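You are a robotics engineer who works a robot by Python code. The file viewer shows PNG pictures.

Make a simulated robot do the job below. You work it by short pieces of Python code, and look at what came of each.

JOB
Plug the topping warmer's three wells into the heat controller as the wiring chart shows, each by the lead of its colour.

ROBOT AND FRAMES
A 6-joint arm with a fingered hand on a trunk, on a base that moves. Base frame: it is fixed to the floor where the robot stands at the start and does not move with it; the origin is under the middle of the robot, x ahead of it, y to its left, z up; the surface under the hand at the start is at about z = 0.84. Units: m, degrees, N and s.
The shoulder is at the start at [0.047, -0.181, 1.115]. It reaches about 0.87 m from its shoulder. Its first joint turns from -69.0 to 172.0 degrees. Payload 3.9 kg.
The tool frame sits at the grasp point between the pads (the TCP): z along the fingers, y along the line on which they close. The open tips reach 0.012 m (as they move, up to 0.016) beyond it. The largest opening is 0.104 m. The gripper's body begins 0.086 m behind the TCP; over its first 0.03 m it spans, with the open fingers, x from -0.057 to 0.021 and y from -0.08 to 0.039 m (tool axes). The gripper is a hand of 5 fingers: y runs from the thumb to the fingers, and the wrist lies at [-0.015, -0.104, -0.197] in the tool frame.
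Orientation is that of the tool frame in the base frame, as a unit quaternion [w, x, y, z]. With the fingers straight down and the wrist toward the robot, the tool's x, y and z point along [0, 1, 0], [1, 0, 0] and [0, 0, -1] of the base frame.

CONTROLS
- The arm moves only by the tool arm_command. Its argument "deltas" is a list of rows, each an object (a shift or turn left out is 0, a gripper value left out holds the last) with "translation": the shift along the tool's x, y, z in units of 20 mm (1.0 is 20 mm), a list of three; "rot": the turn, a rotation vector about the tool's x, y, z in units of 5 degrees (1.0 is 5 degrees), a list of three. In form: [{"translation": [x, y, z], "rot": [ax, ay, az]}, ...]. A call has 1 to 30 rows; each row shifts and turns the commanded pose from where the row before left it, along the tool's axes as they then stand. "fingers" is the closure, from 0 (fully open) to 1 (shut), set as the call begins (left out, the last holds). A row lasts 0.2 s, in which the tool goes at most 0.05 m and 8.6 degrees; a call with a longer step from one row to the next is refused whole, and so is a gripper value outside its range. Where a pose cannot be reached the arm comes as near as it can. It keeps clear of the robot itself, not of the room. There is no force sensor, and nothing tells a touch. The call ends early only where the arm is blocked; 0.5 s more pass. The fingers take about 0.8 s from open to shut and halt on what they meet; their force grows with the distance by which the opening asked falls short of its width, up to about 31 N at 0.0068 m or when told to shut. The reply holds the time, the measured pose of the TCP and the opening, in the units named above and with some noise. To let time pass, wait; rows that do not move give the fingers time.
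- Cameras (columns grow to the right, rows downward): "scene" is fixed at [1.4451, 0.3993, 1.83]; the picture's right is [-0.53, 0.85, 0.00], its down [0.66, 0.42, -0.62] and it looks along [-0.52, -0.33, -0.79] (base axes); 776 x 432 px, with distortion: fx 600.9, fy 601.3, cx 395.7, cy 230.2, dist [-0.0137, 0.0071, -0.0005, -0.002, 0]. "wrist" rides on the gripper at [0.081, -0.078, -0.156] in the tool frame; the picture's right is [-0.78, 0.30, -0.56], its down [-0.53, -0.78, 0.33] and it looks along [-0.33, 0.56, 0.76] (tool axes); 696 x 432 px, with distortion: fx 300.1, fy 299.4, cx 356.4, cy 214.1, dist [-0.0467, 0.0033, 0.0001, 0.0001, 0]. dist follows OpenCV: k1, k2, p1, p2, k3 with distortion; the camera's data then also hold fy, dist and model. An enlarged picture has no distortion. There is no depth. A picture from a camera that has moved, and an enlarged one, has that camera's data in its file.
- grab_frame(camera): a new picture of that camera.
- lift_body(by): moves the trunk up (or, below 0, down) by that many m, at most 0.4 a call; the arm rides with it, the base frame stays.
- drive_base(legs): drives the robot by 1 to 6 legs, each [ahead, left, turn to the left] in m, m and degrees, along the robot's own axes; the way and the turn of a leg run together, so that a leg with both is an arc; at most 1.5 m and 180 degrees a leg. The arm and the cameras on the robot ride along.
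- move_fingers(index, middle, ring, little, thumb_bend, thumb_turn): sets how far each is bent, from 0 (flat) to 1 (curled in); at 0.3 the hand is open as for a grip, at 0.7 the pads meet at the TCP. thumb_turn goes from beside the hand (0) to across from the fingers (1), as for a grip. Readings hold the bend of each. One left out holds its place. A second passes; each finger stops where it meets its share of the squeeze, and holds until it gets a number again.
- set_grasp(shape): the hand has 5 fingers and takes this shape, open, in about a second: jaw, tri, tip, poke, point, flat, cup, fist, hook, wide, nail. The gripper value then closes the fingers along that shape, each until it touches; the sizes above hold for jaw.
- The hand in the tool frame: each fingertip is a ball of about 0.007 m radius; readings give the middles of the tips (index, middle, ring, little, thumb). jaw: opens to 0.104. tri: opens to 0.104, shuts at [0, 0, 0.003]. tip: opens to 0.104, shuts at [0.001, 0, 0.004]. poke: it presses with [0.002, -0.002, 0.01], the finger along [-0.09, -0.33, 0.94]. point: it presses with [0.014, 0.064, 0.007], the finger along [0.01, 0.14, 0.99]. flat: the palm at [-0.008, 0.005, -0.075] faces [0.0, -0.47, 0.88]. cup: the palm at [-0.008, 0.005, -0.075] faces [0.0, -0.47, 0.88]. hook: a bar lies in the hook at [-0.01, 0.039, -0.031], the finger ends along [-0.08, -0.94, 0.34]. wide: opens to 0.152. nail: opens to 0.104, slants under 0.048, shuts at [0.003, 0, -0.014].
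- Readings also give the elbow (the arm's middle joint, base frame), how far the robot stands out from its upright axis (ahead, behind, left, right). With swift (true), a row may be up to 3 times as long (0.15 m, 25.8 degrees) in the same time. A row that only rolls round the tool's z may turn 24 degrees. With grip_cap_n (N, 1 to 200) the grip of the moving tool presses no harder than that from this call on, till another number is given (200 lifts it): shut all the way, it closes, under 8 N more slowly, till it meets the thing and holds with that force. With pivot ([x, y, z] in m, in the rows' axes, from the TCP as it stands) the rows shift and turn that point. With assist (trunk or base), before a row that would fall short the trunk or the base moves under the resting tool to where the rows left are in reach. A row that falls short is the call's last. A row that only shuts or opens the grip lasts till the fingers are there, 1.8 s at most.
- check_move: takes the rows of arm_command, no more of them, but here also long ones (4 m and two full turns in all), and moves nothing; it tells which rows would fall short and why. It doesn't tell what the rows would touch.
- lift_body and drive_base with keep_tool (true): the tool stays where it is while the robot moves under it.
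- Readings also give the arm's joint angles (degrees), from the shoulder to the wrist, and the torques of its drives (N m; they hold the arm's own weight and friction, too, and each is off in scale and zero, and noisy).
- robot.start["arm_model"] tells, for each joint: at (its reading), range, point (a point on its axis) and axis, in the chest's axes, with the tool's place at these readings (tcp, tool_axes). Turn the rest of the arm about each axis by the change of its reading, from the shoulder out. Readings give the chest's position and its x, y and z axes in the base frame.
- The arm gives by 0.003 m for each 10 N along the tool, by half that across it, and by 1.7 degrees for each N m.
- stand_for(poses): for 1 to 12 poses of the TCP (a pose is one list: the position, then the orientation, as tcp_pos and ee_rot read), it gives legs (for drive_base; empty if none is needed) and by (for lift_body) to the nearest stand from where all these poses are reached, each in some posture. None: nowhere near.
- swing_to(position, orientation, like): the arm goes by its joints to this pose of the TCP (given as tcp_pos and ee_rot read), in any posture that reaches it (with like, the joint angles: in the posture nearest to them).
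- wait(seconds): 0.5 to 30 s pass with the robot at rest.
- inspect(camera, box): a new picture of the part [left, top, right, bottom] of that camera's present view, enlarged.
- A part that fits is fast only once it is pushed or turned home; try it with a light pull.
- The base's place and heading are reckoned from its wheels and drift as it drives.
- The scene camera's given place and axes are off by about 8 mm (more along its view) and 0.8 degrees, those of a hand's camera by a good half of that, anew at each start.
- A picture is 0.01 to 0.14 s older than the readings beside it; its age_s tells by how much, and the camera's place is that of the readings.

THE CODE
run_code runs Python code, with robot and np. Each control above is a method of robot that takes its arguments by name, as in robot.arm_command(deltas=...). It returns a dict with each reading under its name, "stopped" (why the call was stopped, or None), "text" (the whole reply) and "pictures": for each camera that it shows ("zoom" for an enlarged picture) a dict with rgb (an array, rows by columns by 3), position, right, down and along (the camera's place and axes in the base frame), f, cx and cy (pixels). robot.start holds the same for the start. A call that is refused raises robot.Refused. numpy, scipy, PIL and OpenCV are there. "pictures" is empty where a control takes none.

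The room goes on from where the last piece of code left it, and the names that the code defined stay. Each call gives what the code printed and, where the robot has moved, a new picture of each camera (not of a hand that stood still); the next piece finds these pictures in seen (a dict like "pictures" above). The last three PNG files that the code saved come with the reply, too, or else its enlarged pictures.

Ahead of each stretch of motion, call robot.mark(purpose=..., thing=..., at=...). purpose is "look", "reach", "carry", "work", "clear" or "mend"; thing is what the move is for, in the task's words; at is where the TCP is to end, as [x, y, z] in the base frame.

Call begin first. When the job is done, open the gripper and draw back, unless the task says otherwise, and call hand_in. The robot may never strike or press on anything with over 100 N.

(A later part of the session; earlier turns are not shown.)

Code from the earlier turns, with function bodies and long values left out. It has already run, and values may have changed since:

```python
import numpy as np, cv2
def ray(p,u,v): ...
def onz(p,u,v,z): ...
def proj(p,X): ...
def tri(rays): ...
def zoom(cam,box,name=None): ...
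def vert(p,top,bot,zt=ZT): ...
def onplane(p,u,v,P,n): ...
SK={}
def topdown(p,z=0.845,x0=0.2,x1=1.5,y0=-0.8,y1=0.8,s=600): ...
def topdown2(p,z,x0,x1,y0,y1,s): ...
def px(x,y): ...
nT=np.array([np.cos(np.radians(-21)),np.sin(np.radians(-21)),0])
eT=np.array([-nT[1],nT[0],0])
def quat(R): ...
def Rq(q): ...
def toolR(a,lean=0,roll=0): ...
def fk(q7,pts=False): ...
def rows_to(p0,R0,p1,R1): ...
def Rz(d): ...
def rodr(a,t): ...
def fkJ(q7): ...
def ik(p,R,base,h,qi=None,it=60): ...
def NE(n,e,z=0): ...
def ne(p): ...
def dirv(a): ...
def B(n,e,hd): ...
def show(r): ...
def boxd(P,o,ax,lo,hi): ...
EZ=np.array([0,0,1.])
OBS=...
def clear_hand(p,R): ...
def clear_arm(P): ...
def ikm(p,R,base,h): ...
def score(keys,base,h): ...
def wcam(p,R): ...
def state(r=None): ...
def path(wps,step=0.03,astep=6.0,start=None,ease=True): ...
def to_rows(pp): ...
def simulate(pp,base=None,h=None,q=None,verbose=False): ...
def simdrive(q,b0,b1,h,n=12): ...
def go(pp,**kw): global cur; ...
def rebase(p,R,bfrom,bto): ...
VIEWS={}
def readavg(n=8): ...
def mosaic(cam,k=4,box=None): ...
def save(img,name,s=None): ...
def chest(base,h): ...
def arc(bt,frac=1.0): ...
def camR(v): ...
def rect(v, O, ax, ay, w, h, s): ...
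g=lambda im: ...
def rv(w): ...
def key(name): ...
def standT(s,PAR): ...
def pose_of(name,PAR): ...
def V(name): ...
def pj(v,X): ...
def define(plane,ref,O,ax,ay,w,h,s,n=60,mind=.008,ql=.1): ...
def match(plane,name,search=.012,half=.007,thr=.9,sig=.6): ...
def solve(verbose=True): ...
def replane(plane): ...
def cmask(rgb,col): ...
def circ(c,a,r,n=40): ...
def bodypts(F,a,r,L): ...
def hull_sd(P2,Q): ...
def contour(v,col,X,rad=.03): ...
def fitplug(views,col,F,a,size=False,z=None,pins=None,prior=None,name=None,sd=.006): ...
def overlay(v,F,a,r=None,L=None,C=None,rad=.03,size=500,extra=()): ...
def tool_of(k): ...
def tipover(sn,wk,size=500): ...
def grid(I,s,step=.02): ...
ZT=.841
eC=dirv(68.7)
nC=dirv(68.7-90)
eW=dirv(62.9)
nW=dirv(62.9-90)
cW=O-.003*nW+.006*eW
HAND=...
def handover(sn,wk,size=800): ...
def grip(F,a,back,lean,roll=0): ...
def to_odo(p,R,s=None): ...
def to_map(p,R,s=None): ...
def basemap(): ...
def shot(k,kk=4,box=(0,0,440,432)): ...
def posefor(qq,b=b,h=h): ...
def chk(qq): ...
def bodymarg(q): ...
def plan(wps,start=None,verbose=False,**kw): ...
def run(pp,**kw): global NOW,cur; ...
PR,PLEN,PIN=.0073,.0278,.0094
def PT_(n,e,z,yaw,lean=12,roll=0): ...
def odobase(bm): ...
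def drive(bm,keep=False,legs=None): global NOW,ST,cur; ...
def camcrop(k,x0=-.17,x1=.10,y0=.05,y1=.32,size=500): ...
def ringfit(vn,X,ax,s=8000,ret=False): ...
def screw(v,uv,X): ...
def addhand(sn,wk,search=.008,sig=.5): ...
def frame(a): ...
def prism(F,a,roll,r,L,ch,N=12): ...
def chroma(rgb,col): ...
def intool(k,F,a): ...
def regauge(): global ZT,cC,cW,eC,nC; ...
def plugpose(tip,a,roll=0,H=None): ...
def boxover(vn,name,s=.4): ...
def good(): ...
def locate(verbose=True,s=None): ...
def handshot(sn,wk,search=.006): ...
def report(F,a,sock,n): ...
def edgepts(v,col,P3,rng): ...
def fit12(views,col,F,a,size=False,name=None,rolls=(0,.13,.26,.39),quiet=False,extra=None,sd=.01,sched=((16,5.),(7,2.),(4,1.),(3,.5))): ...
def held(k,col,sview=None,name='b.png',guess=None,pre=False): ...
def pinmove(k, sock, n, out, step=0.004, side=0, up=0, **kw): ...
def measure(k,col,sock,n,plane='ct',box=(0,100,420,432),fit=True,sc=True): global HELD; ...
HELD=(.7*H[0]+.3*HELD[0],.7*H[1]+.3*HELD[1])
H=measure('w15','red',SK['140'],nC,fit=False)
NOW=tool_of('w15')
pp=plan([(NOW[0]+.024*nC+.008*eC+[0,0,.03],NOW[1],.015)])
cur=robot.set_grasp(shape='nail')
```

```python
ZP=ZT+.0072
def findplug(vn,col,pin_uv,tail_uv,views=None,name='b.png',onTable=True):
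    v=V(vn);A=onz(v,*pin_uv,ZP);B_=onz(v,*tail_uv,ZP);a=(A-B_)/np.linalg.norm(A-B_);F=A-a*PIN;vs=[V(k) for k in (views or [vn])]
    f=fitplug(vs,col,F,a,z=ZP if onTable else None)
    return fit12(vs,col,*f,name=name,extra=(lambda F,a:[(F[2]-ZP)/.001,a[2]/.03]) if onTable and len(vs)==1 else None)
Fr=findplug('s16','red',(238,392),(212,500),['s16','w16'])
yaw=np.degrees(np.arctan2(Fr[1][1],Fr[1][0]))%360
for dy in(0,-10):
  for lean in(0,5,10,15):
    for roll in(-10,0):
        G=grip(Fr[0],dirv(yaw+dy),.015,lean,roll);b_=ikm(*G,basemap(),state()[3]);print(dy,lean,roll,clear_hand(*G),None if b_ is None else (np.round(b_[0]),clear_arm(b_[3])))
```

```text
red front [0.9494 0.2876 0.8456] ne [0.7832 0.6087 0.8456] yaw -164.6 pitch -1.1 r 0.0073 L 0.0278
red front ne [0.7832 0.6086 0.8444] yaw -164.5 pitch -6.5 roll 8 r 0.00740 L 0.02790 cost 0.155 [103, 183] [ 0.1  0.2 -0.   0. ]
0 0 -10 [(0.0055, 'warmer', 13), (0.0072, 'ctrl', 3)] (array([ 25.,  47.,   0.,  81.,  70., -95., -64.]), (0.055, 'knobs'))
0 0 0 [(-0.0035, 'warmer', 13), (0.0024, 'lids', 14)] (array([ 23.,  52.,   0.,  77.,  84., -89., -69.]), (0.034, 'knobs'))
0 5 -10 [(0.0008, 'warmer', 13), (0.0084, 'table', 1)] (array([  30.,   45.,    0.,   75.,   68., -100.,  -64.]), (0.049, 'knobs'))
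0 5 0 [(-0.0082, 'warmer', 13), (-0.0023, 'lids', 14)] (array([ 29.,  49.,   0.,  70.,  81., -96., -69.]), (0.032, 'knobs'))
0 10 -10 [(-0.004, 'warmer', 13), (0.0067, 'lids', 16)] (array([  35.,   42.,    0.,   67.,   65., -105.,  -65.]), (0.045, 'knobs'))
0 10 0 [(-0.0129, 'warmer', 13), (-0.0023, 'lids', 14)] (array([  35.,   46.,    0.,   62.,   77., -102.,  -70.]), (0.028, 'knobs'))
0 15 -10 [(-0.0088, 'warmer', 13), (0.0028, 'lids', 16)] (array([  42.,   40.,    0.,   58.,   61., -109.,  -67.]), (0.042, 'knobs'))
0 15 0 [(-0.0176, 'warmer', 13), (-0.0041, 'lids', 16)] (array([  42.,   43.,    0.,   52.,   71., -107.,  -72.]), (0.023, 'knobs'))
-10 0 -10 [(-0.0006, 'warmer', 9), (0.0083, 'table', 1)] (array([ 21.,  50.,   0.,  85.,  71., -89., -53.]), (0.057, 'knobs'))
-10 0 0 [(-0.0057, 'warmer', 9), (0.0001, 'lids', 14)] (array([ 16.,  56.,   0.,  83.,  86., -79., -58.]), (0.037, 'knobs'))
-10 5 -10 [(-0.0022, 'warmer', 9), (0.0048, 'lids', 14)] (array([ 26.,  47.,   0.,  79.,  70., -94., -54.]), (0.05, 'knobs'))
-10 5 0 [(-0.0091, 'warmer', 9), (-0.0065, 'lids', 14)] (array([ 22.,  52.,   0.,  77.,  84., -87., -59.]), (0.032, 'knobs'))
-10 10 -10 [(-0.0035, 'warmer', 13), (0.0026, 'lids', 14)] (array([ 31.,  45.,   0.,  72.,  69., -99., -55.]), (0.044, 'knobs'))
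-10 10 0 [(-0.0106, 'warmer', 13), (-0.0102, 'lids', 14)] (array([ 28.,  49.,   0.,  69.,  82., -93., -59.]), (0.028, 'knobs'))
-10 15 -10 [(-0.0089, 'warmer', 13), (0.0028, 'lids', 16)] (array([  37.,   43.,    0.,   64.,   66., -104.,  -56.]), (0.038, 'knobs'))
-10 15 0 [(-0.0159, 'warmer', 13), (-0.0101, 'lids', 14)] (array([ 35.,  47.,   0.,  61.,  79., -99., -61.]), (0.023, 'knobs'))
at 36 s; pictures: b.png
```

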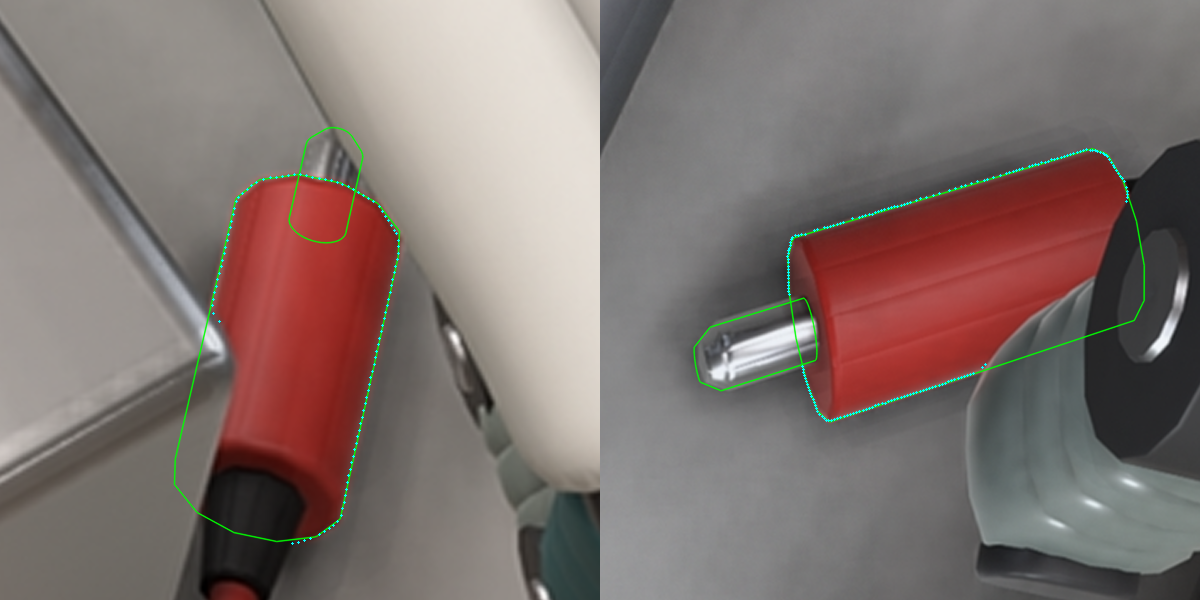

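```python
HAND_C=HAND.copy();HAND_O=HAND.copy()
HAND_O[0]=[0.007,0.042,-0.037,.009];HAND_O[1]=[0.004,0.051,-0.013,.008];HAND_O[11]=[0.002,-0.055,-0.02,.010];HAND_O[12]=[0.003,-0.049,-0.045,.012];HAND_O[13]=[0.002,-0.042,-0.07,.016]
HAND=HAND_O
TH=NE(.803,.5986,ZT+.0095)
for yaw in(170,175,180):
    for lean in(4,8,12):
        R=toolR(dirv(yaw),lean,0);G=(TH-R@[0,-.059,.002],R);print(yaw,lean,ne(G[0]),clear_hand(*G),clear_hand(G[0]-[0,0,.009],R))
R=toolR(dirv(174),6,0);G=(TH-R@[0,-.059,.002],R)
NOW=tool_of('w16')
pp=plan([(G[0]+[0,0,.03],R,.018),G+(.010,)])
boxover('s16','a.png',1)
```

```text
170 4 [0.7919 0.6565 0.849 ] [(0.0065, 'warmer', 14), (0.0082, 'lids', 16)] [(-0.0012, 'warmer', 14), (0.0003, 'lids', 16)]
170 8 [0.792  0.6566 0.849 ] [(0.0032, 'lids', 16), (0.0047, 'warmer', 14)] [(-0.0054, 'lids', 16), (-0.002, 'warmer', 14)]
170 12 [0.7922 0.6566 0.849 ] [(-0.0007, 'lids', 16), (0.0028, 'warmer', 13)] [(-0.0097, 'lids', 16), (-0.0023, 'warmer', 14)]
175 4 [0.7869 0.6554 0.849 ] [(0.0077, 'warmer', 14), (0.0088, 'lids', 16)] [(0.0005, 'warmer', 14), (0.001, 'lids', 16)]
175 8 [0.787  0.6554 0.849 ] [(0.0037, 'lids', 16), (0.0064, 'warmer', 14)] [(-0.0048, 'lids', 16), (0.0002, 'warmer', 14)]
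175 12 [0.7871 0.6554 0.849 ] [(-0.0006, 'lids', 16), (0.0045, 'warmer', 13)] [(-0.0095, 'lids', 16), (-0.0007, 'warmer', 16)]
180 4 [0.782  0.6537 0.849 ] [(0.0075, 'ctrl', 1), (0.0095, 'lids', 16)] [(0.0018, 'lids', 16), (0.0031, 'warmer', 14)]
180 8 [0.7821 0.6538 0.849 ] [(0.0042, 'lids', 16), (0.008, 'warmer', 14)] [(-0.0041, 'lids', 16), (0.002, 'warmer', 16)]
180 12 [0.7822 0.6538 0.849 ] [(-0.0003, 'lids', 16), (0.0064, 'warmer', 13)] [(-0.0092, 'lids', 16), (-0.0007, 'warmer', 16)]
rows 6 err,marg,arm,hand,dq [np.float64(0.0001), 32, (0.038, 'knobs', 6), (0.006, 'lids', 16, 6), 9] end q [ 23.  48.  80.  77. -81. -44.]
check: every row is in reach
at 36 s; pictures: scene, wrist, a.png
```

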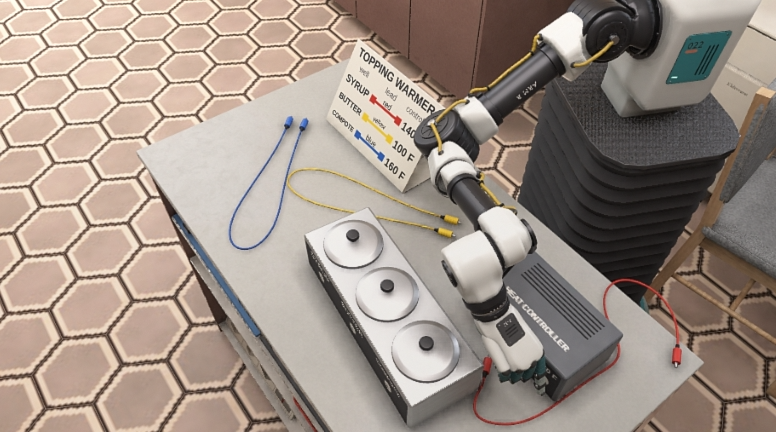

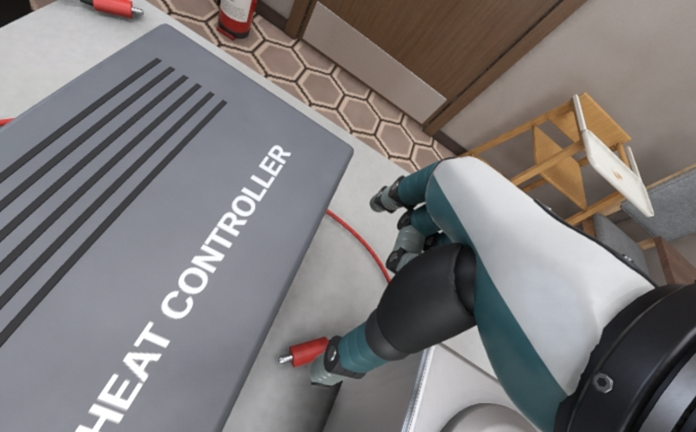

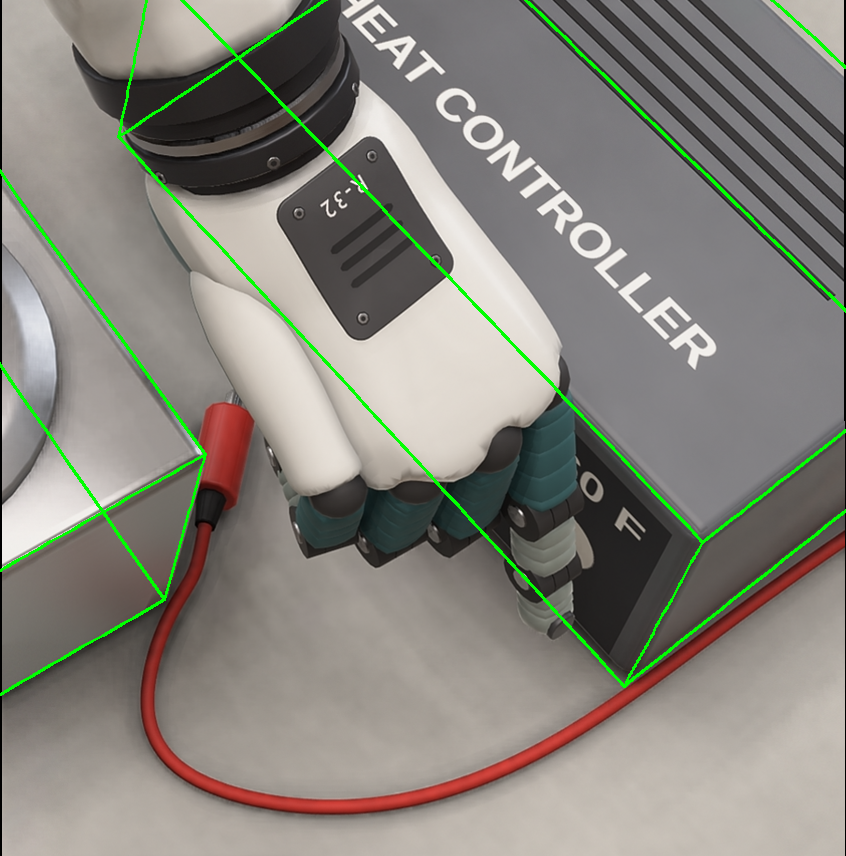

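```python
_boxd=boxd
def boxd(P,o,ax,lo,hi):
    if isinstance(lo,str):
        r,zt=hi;L=(np.atleast_2d(P)-o)@np.array(ax).T;rho=np.min([np.hypot(L[:,0],L[:,1]-c) for c in(-.126,0,.126)],0);d=np.stack([rho-r,L[:,2]-zt],1)
        return np.linalg.norm(np.maximum(d,0),axis=1)+np.minimum(d.max(1),0)
    return _boxd(P,o,ax,lo,hi)
OBS['lids']=(cW,[nW,eW,EZ],'cyl',(.056,.098));OBS['lids2']=(cW,[nW,eW,EZ],'cyl',(.042,.104));OBS['knobs']=(cW,[nW,eW,EZ],'cyl',(.013,.125))
R=toolR(dirv(174),5,0);G=(TH-R@[0,-.059,.002],R)
pp=plan([(G[0]+[0,0,.03],R,.018),G+(.010,)])
robot.mark(purpose='mend',thing='red lead plug',at=[float(x) for x in G[0]])
run(pp)
shot('w17',5,(100,100,440,432));match('ct','w17',search=.004,half=.006,thr=.9);VIEWS['s17']=mosaic('scene',6,(450,290,590,432));addhand('s17','w17');locate()
print((tool_of('w17')[0]-NOW[0])*1000);save(VIEWS['w17'],'a.png',.5);save(VIEWS['s17'],'b.png')
```

```text
rows 6 err,marg,arm,hand,dq [np.float64(0.0001), 33, (0.039, 'knobs', 6), (0.007, 'warmer', 14, 6), 9] end q [ 22.  49.  82.  76. -80. -44.]
check: every row is in reach
{'stopped': None, 'time_s': 37.1, 'tcp_pos': [0.9732, 0.3382, 0.8494], 'ee_rot': [-0.044, 0.049, 0.998, 0.003], 'opening': 0.0933, 'bend': [0.3, 0.93, 0.95, 0.96, 0.34, 0.97], 'joint angles': [20.5, 49.3, 0.0, 83.8, 76.8, -79.8, -42.5], 'robot x, y, heading': [0.3206, 0.328, 43.9], 'chest position': [0.313, 0.3118, 1.2207]}
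tips [[-0.0001, 0.0593, 0.0027], [-0.0084, -0.0042, -0.0474], [-0.0246, -0.0072, -0.0559], [-0.0364, -0.0089, -0.063], [0.0001, -0.0602, 0.0022]]
torques [7.96, 15.16, -0.43, 6.04, -0.34, 0.45, -0.01]
miss mm [-0.096   0.4784 -0.0851] [0.1432 0.0663 0.1085]
ct w17 7 of 7 shift mm [0.6 0.7]
{'s13': [0.3, 0.2, 0.2, 0.1], 's14': [0.1, 0.1, 0.1, 0.2], 's15': [0.2, 0.1, 0.2, 0.2], 's16': [0.1, 0.2, 0.1], 's17': [0.1, 0.1, 0.2]} stand [-3.01, -7.76, -0.44, 0.04, 0.01, -0.27] noise [-0.5, -0.03, -0.89, 0.0, 0.12, -0.03]
[ 0.5422  0.0539 -0.2129]
at 45 s; pictures: scene, wrist, a.png, b.png
```

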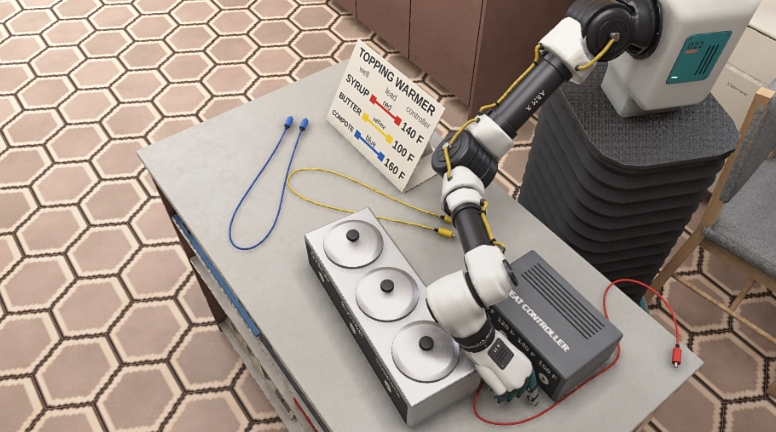

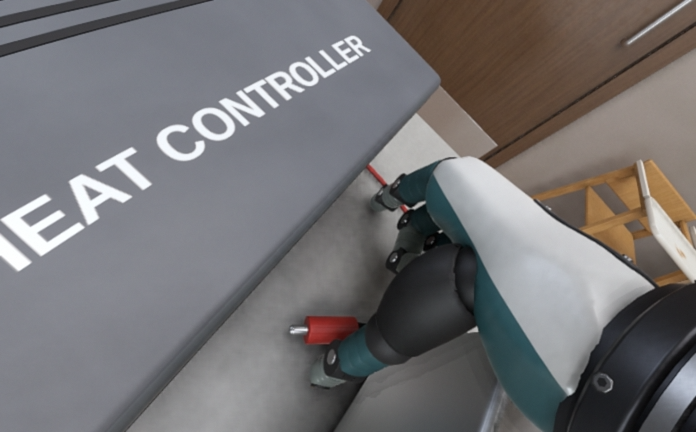

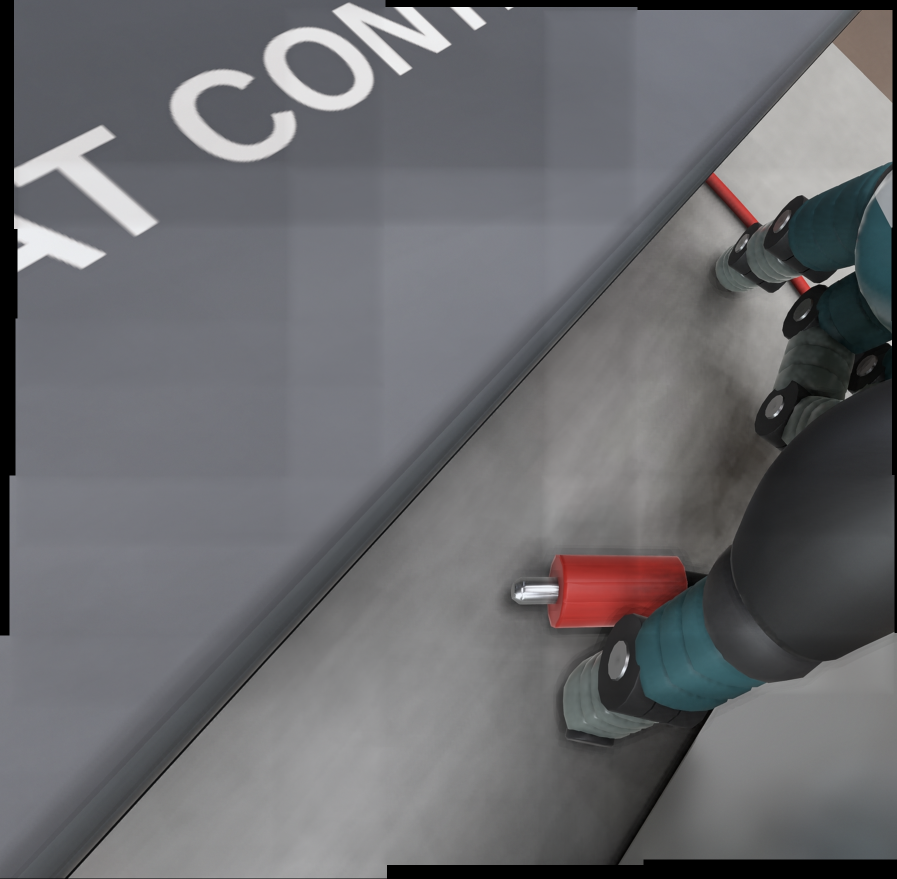

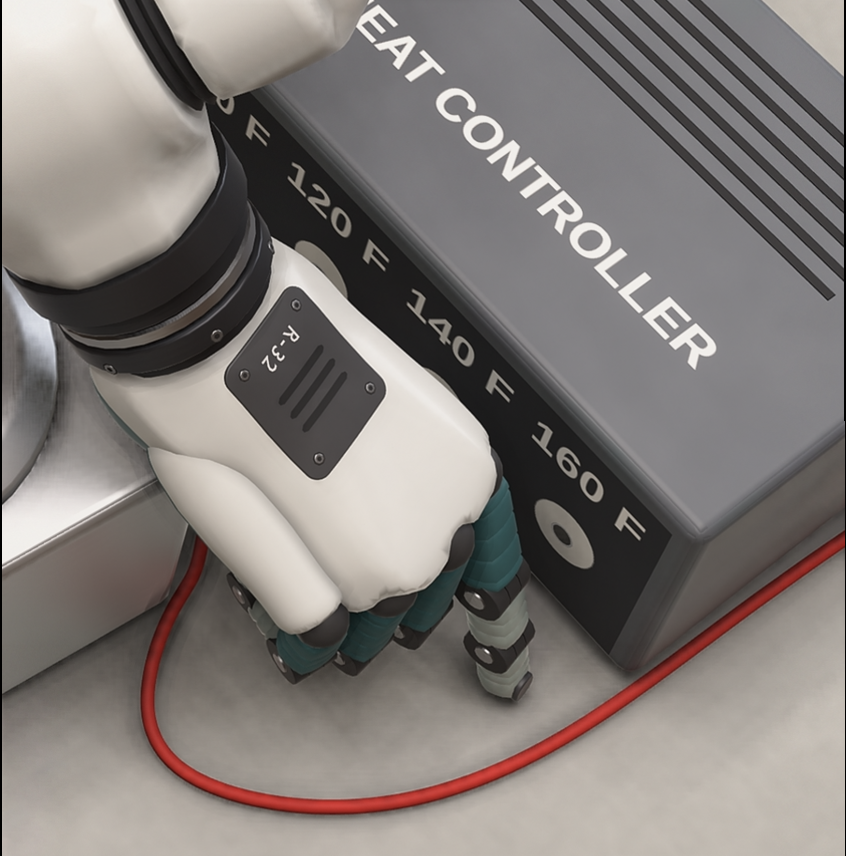

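```python
NOW=tool_of('w17')
pp=plan([(NOW[0]+.006*eT+[0,0,.0012],NOW[1],.006),(NOW[0]+.022*eT-.001*nT+[0,0,.0012],NOW[1],.005)])
run(pp,fingers=.62,grip_cap_n=5)
shot('w18',5,(100,20,440,400));match('ct','w18',search=.004,half=.006,thr=.9);handshot('s18','w18');locate()
print((tool_of('w18')[0]-NOW[0])*1000);save(VIEWS['w18'],'a.png',.5);save(VIEWS['s18'],'b.png')
```

```text
rows 5 err,marg,arm,hand,dq [np.float64(0.0001), 32, (0.038, 'knobs', 0), (0.0068, 'warmer', 14, 0), 1] end q [ 26.  44.  79.  72. -83. -45.]
check: every row is in reach
{'stopped': None, 'time_s': 48.5, 'tcp_pos': [0.9811, 0.3595, 0.8508], 'ee_rot': [-0.044, 0.05, 0.998, 0.003], 'opening': 0.0391, 'bend': [0.67, 0.93, 0.96, 0.97, 0.43, 1.0], 'joint angles': [25.4, 44.8, 0.0, 80.8, 71.9, -82.7, -43.0], 'robot x, y, heading': [0.3206, 0.328, 43.9], 'chest position': [0.314, 0.312, 1.2209]}
tips [[0.002, 0.0253, -0.0137], [-0.009, -0.0037, -0.0483], [-0.0246, -0.0072, -0.0559], [-0.0363, -0.0078, -0.0616], [0.0012, -0.0282, -0.015]]
torques [8.8, 15.1, -0.5, 6.49, -0.12, 0.46, 0.05]
miss mm [0.341  0.707  0.4044] [-0.016   0.0531 -0.0287]
ct w18 19 of 19 shift mm [-0.6 -0.6]
{'s14': [0.1, 0.1, 0.1, 0.2], 's15': [0.2, 0.1, 0.2, 0.2], 's16': [0.1, 0.2, 0.1], 's17': [0.1, 0.1, 0.2], 's18': [0.2, 0.2, 0.2, 0.3]} stand [-2.94, -7.71, -0.46, 0.05, 0.02, -0.28] noise [0.53, -0.02, 0.55, -0.0, -0.02, 0.07]
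[ 0.5793  0.4376 -0.1723]
at 49 s; pictures: scene, wrist, a.png, b.png
```

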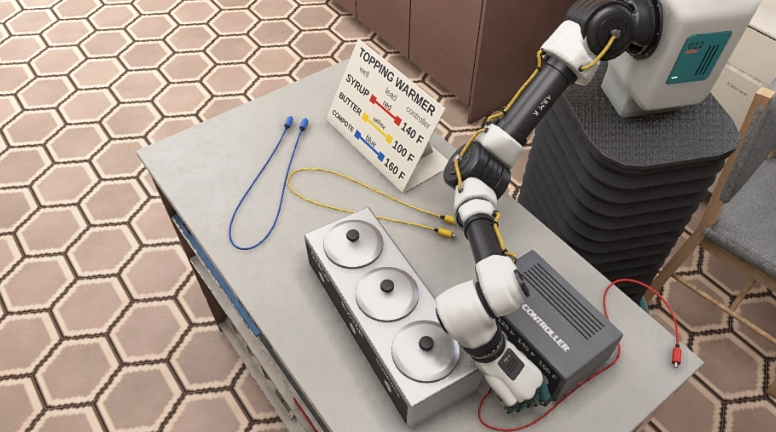

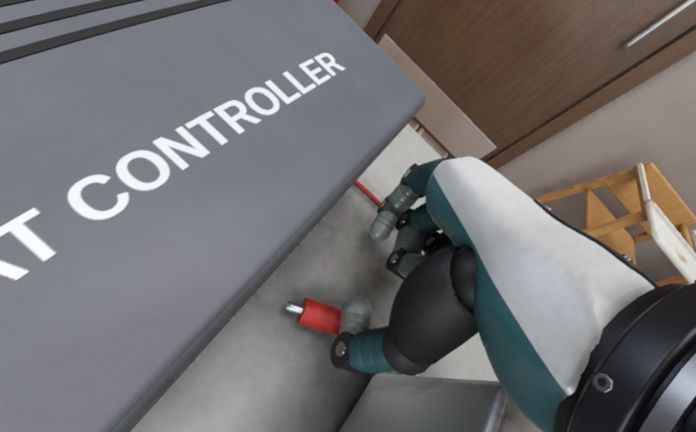

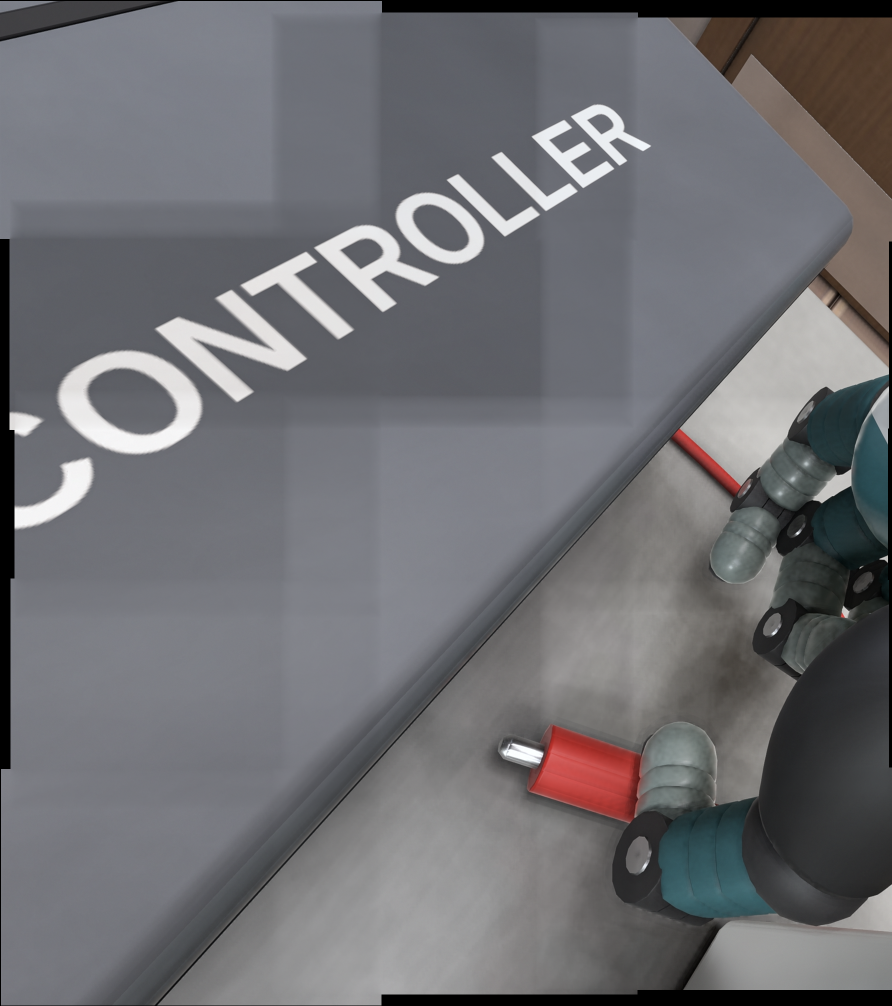

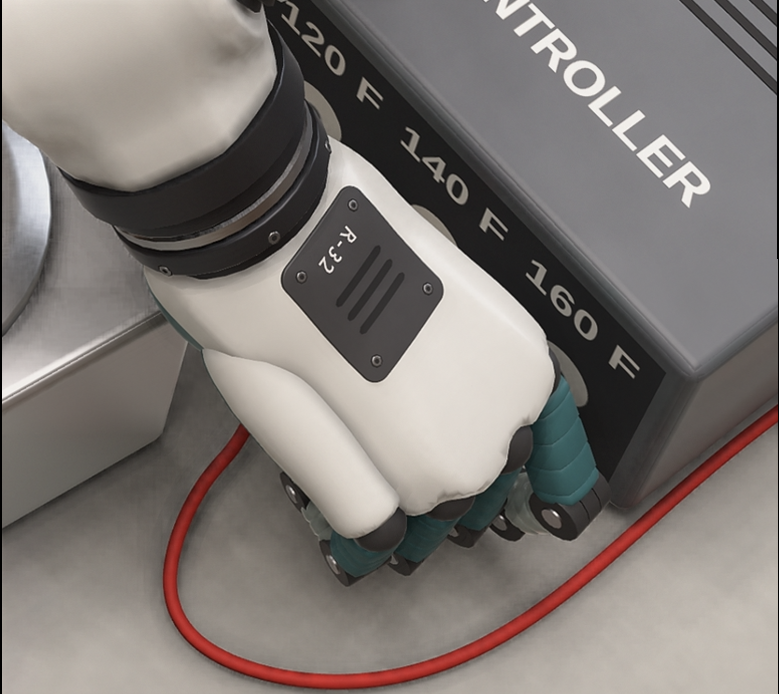

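```python
Fr=findplug('w18','red',(500*2,748*2),(640*2,790*2))
p,R=tool_of('w18');intool('w18',*Fr)
HAND_N=HAND_C.copy()
HAND_N[0]=[0.007,0.052,-0.043,.009];HAND_N[1]=[0.004,0.04,-0.022,.008];HAND_N[2]=[0.009,0.038,-0.062,.010];HAND_N[11]=[0.002,-0.047,-0.023,.010];HAND_N[12]=[0.003,-0.048,-0.047,.012];HAND_N[13]=[0.002,-0.042,-0.07,.016]
HAND=HAND_N
save(np.hstack([handover('s18','w18'),tipover('w18','w18',800)]),'a.png')
```

```text
red front [0.9518 0.318  0.8452] ne [0.7746 0.638  0.8452] yaw -179.7 pitch -0.8 r 0.0073 L 0.0278
red front ne [0.774  0.6376 0.846 ] yaw -180.9 pitch -7.0 roll 29 r 0.00740 L 0.02790 cost 0.143 [251] [ 0. -0.]
   w18 in tool: pin tip [ 32.6573 -36.7202   7.8841] centre [  9.8661 -34.6701   2.9935] lean 12.1 yaw -5.0 tips mid [  1.6   -1.45 -14.35]
at 49 s; pictures: b.png, a.png
```

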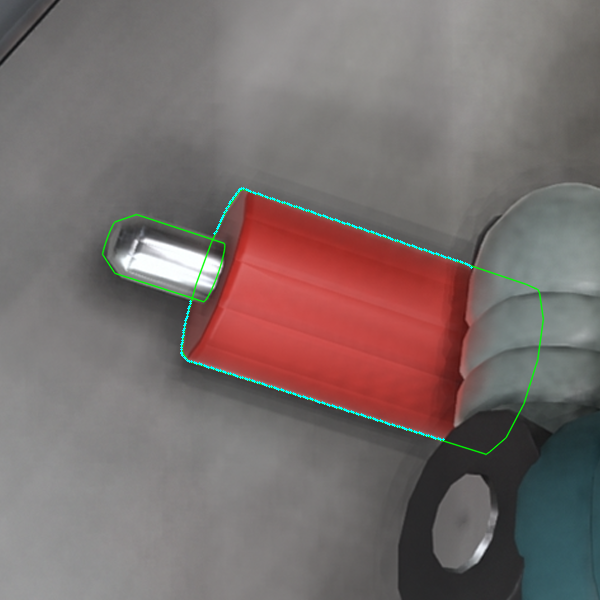

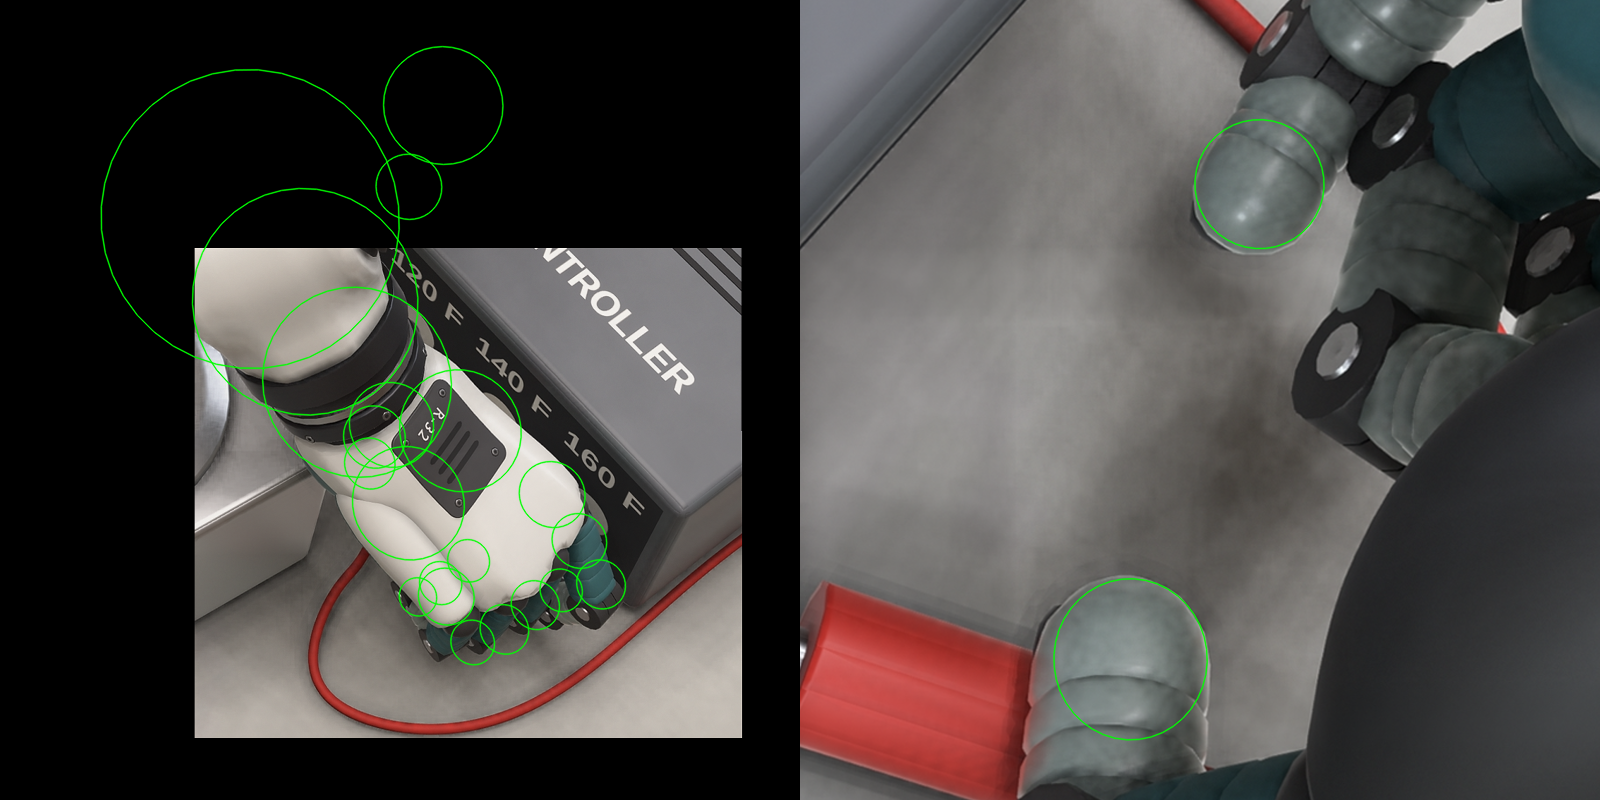

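```python
NOW=tool_of('w18')
pp=plan([(NOW[0]+[0,0,.012],NOW[1],.012),(NOW[0]-.017*eT-.002*nT+[0,0,.02],NOW[1],.012)])
run(pp)
shot('w19',5,(100,20,440,400));match('ct','w19',search=.004,half=.006,thr=.9);locate()
save(VIEWS['w19'],'a.png',.5);Fr=fit12([V('w19')],'red',*Fr,name='b.png')
```

```text
rows 3 err,marg,arm,hand,dq [0, 31, (0.042, 'knobs', 0), (0.0137, 'warmer', 16, 0), 3] end q [ 23.  49.  84.  77. -82. -42.]
check: every row is in reach
{'stopped': None, 'time_s': 49.7, 'tcp_pos': [0.9711, 0.3431, 0.8705], 'ee_rot': [-0.044, 0.05, 0.998, 0.003], 'opening': 0.0409, 'bend': [0.65, 0.93, 0.95, 0.96, 0.43, 1.0], 'joint angles': [21.0, 50.6, 0.0, 86.9, 77.5, -81.0, -39.2], 'robot x, y, heading': [0.3206, 0.328, 43.9], 'chest position': [0.3125, 0.3111, 1.2212]}
tips [[0.0017, 0.0276, -0.0142], [-0.0095, -0.0037, -0.0473], [-0.0246, -0.0072, -0.0559], [-0.0363, -0.0078, -0.0616], [0.0012, -0.0282, -0.015]]
torques [8.56, 14.86, -0.72, 5.18, -0.28, 0.35, 0.01]
miss mm [-2.2814 -0.8943  0.2479] [ 0.098  -0.0195 -0.0884]
ct w19 25 of 25 shift mm [-0.7  1.8]
{'s14': [0.1, 0.1, 0.1, 0.2], 's15': [0.2, 0.1, 0.2, 0.2], 's16': [0.1, 0.2, 0.1], 's17': [0.1, 0.1, 0.2], 's18': [0.2, 0.2, 0.2, 0.3]} stand [-3.09, -7.64, -0.38, 0.05, 0.02, -0.27] noise [-0.57, -1.26, -0.8, 0.11, -0.0, -0.01]
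red front ne [0.7754 0.6382 0.8458] yaw 178.2 pitch -9.5 roll 27 r 0.00740 L 0.02790 cost 0.186 [198] [ 0. -0.]
at 50 s; pictures: scene, wrist, a.png, b.png
```

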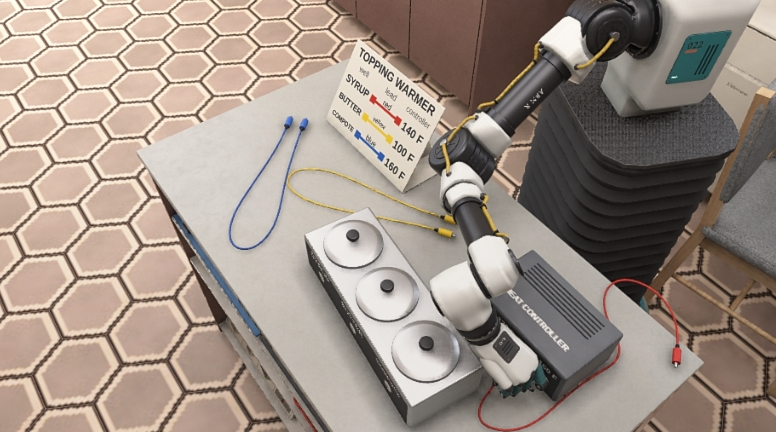

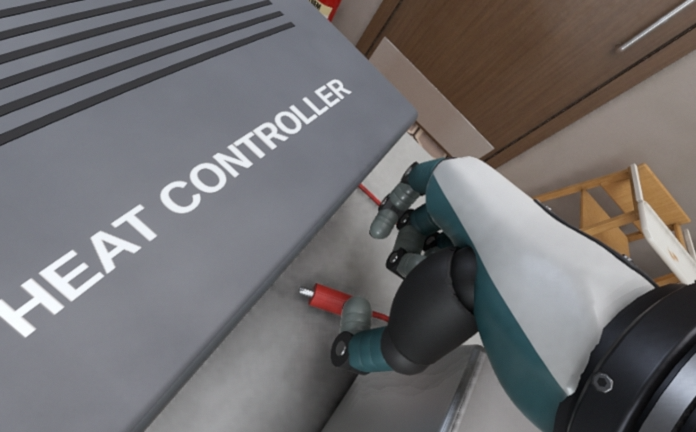

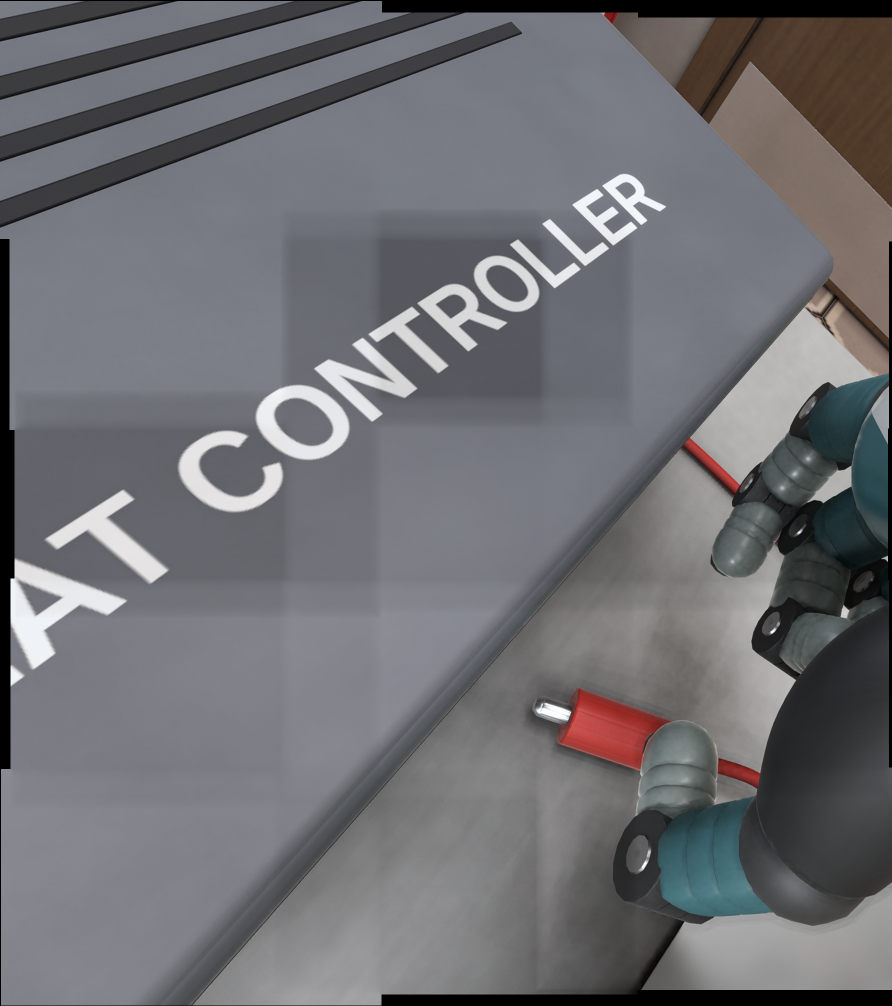

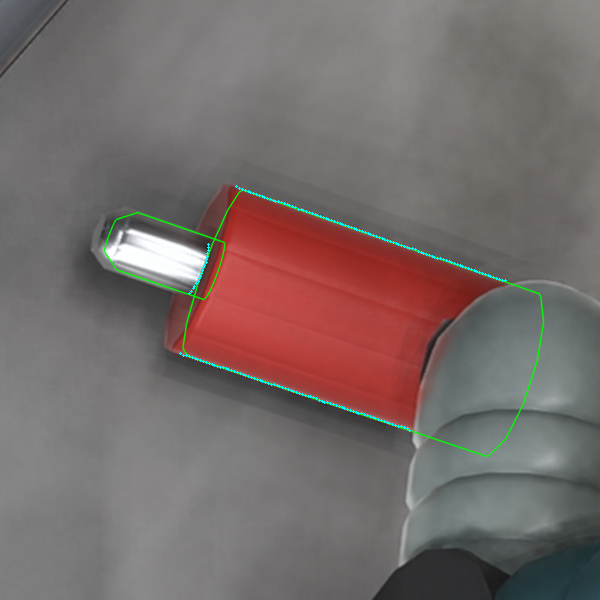

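```python
HAND=HAND_O;NOW=tool_of('w19')
R=toolR(dirv(174),4,4);TH=NE(.7975,.627,ZT+.011);G=(TH-R@[0,-.059,.002],R);G2=(NE(.822,.695,ZT+.011)-R@[0,-.059,.002],R)
pp=plan([(G[0]+[0,0,.018],R,.011),G+(.010,),G2+(.012,)])
run(pp,fingers=0.0)
shot('w20',5,(100,20,440,432));match('ct','w20',search=.004,half=.006,thr=.9);VIEWS['s20']=mosaic('scene',5,(450,260,700,432));addhand('s20','w20');locate()
save(VIEWS['w20'],'a.png',.5);save(VIEWS['s20'],'b.png',.7)
```

```text
rows 11 err,marg,arm,hand,dq [np.float64(0.0001), 32, (0.041, 'knobs', 5), (0.013, 'ctrl', 1, 2), 7] end q [ 44.  34.  58.  62. -83. -55.]
check: every row is in reach
{'stopped': None, 'time_s': 52.3, 'tcp_pos': [1.0252, 0.4214, 0.8546], 'ee_rot': [-0.034, 0.046, 0.998, 0.036], 'opening': 0.0977, 'bend': [0.31, 0.93, 0.95, 0.96, 0.34, 0.97], 'joint angles': [42.5, 34.4, 0.0, 61.4, 61.9, -83.7, -52.7], 'robot x, y, heading': [0.3206, 0.328, 43.9], 'chest position': [0.3145, 0.3122, 1.2214]}
tips [[0.0, 0.0578, 0.0034], [-0.0095, -0.0037, -0.0473], [-0.0246, -0.0072, -0.0559], [-0.0363, -0.0078, -0.0616], [0.0003, -0.0593, 0.0019]]
torques [11.2, 10.46, -0.2, 7.41, -0.15, 0.38, 0.03]
miss mm [-0.0759  0.565  -0.3228] [-0.0004  0.1152  0.314 ]
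ct w20 3 of 3 shift mm [-0.1 -0.1]
{'s15': [0.2, 0.1, 0.2, 0.2], 's16': [0.1, 0.2, 0.1], 's17': [0.1, 0.1, 0.2], 's18': [0.2, 0.2, 0.2, 0.3], 's20': [0.2, 0.1, 0.1, 0.1]} stand [-3.07, -7.63, -0.37, 0.05, 0.02, -0.27] noise [0.16, 0.01, -0.07, 0.03, 0.05, -0.05]
at 62 s; pictures: scene, wrist, a.png, b.png
```

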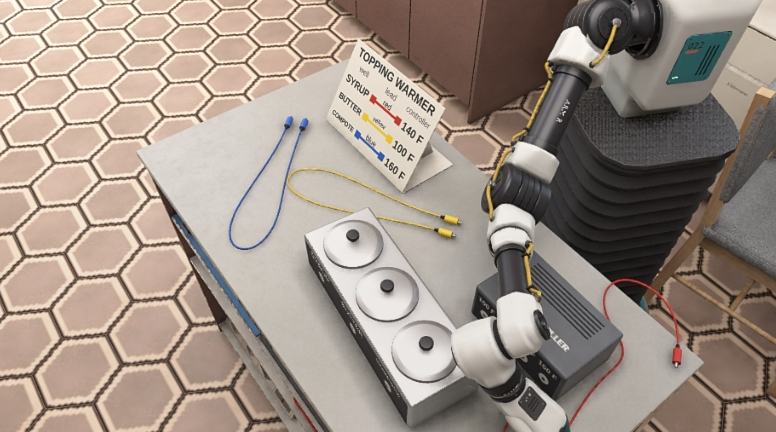

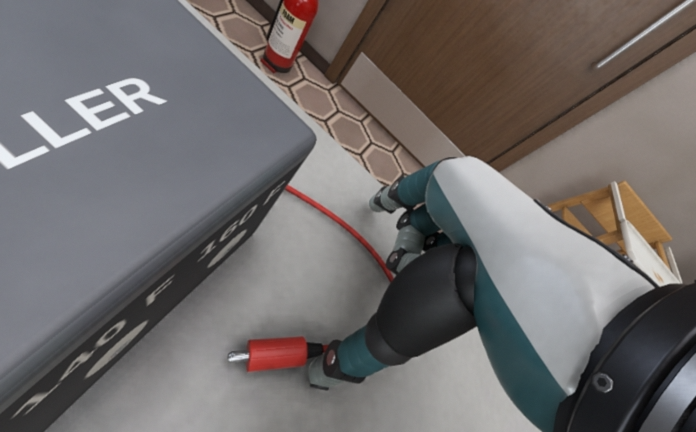

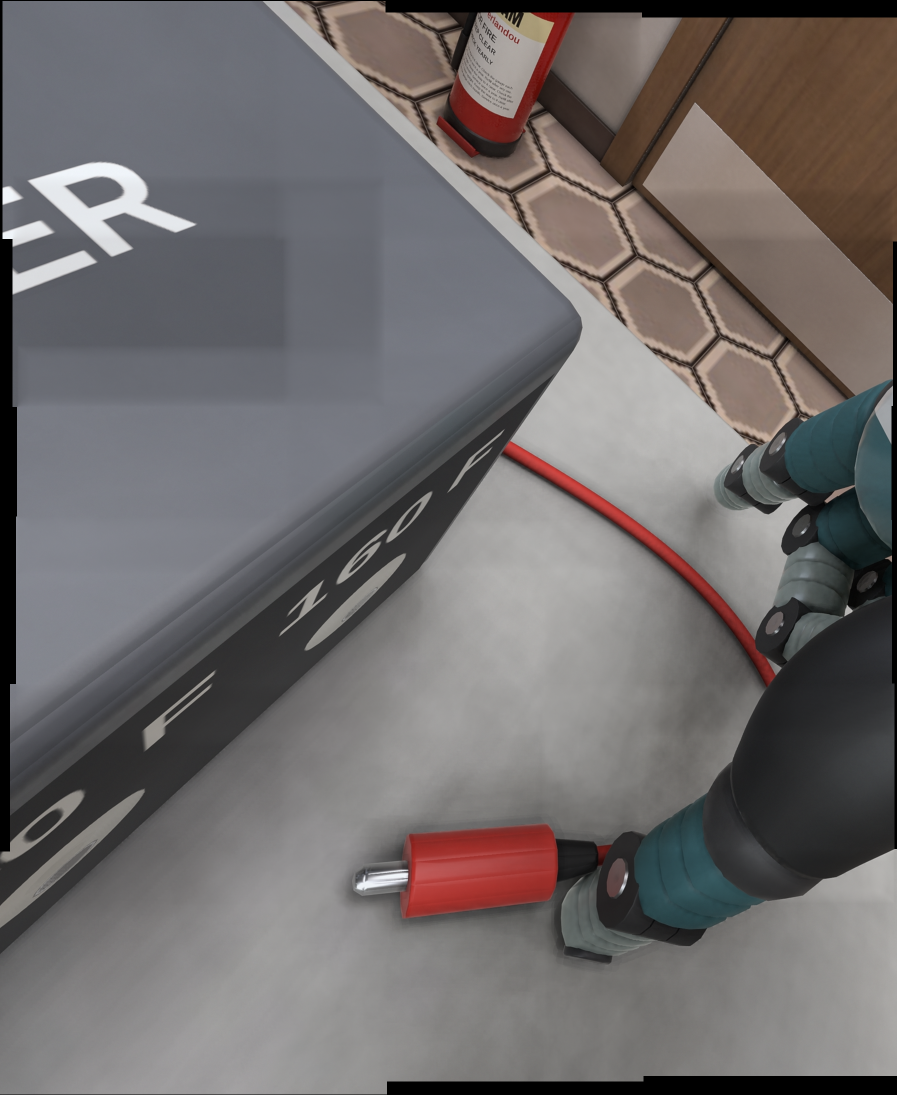

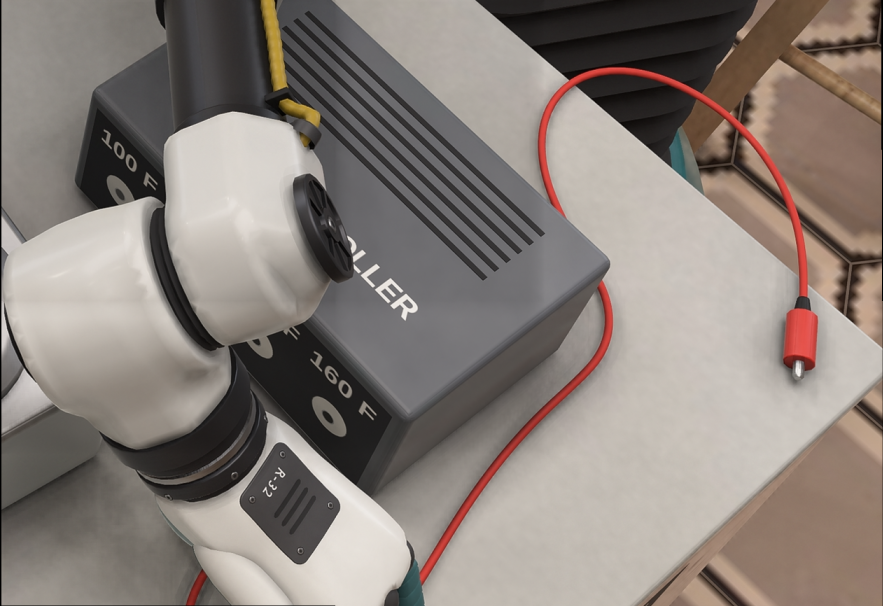

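```python
Fr=findplug('w20','red',(353*2,882*2),(556*2,862*2))
HAND=HAND_N;PN=np.array([.0015,-.001,-.0145])
def ngrip(F,a,back,lean,roll=0,zt=None):
    a=np.array(a,float);ah=a*[1,1,0];ah/=np.linalg.norm(ah);R=toolR(ah,lean,roll);c=np.array(F)-a*back;c[2]=ZT+.0095 if zt is None else zt;return c-R@PN,R
yaw=np.degrees(np.arctan2(Fr[1][1],Fr[1][0]))%360
for dy in(0,-10):
  for lean in(0,4,8,12):
        G=ngrip(Fr[0],dirv(yaw+dy),.015,lean);b_=ikm(*G,basemap(),state()[3]);print(dy,lean,ne(G[0]),clear_hand(*G),None if b_ is None else (np.round(b_[0]),clear_arm(b_[3])))
```

```text
red front [0.978  0.3511 0.8456] ne [0.7872 0.6783 0.8456] yaw -161.1 pitch -1.4 r 0.0073 L 0.0278
red front ne [0.787  0.6781 0.8448] yaw -161.2 pitch -4.8 roll 19 r 0.00740 L 0.02790 cost 0.129 [428] [ 0. -0.]
0 0 [0.799  0.6895 0.8325] [(0.0016, 'warmer', 12), (0.0059, 'ctrl', 0)] (array([ 41.,  37.,   0.,  57.,  66., -96., -79.]), (0.031, 'knobs'))
0 4 [0.7983 0.6888 0.8324] [(0.0023, 'warmer', 12), (0.0074, 'ctrl', 0)] (array([ 47.,  36.,   0.,  49.,  62., -99., -81.]), (0.033, 'knobs'))
0 8 [0.7975 0.6882 0.8324] [(0.0033, 'warmer', 12), (0.008, 'table', 11)] (array([  54.,   34.,    0.,   37.,   58., -100.,  -84.]), (0.036, 'knobs'))
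0 12 [0.7967 0.6875 0.8325] [(0.0045, 'warmer', 12), (0.0079, 'table', 11)] None
-10 0 [0.8008 0.6872 0.8325] [(0.0002, 'warmer', 16), (0.008, 'table', 11)] (array([ 35.,  40.,   0.,  66.,  68., -89., -67.]), (0.027, 'knobs'))
-10 4 [0.7999 0.6867 0.8324] [(-0.0004, 'warmer', 12), (0.008, 'table', 11)] (array([ 39.,  38.,   0.,  59.,  67., -93., -68.]), (0.025, 'knobs'))
-10 8 [0.7991 0.6862 0.8324] [(-0.0011, 'warmer', 12), (0.008, 'table', 11)] (array([ 45.,  37.,   0.,  52.,  65., -96., -70.]), (0.025, 'knobs'))
-10 12 [0.7982 0.6857 0.8325] [(-0.0015, 'warmer', 12), (0.0079, 'table', 11)] (array([ 51.,  35.,   0.,  41.,  61., -98., -73.]), (0.026, 'knobs'))
at 62 s; pictures: b.png
```

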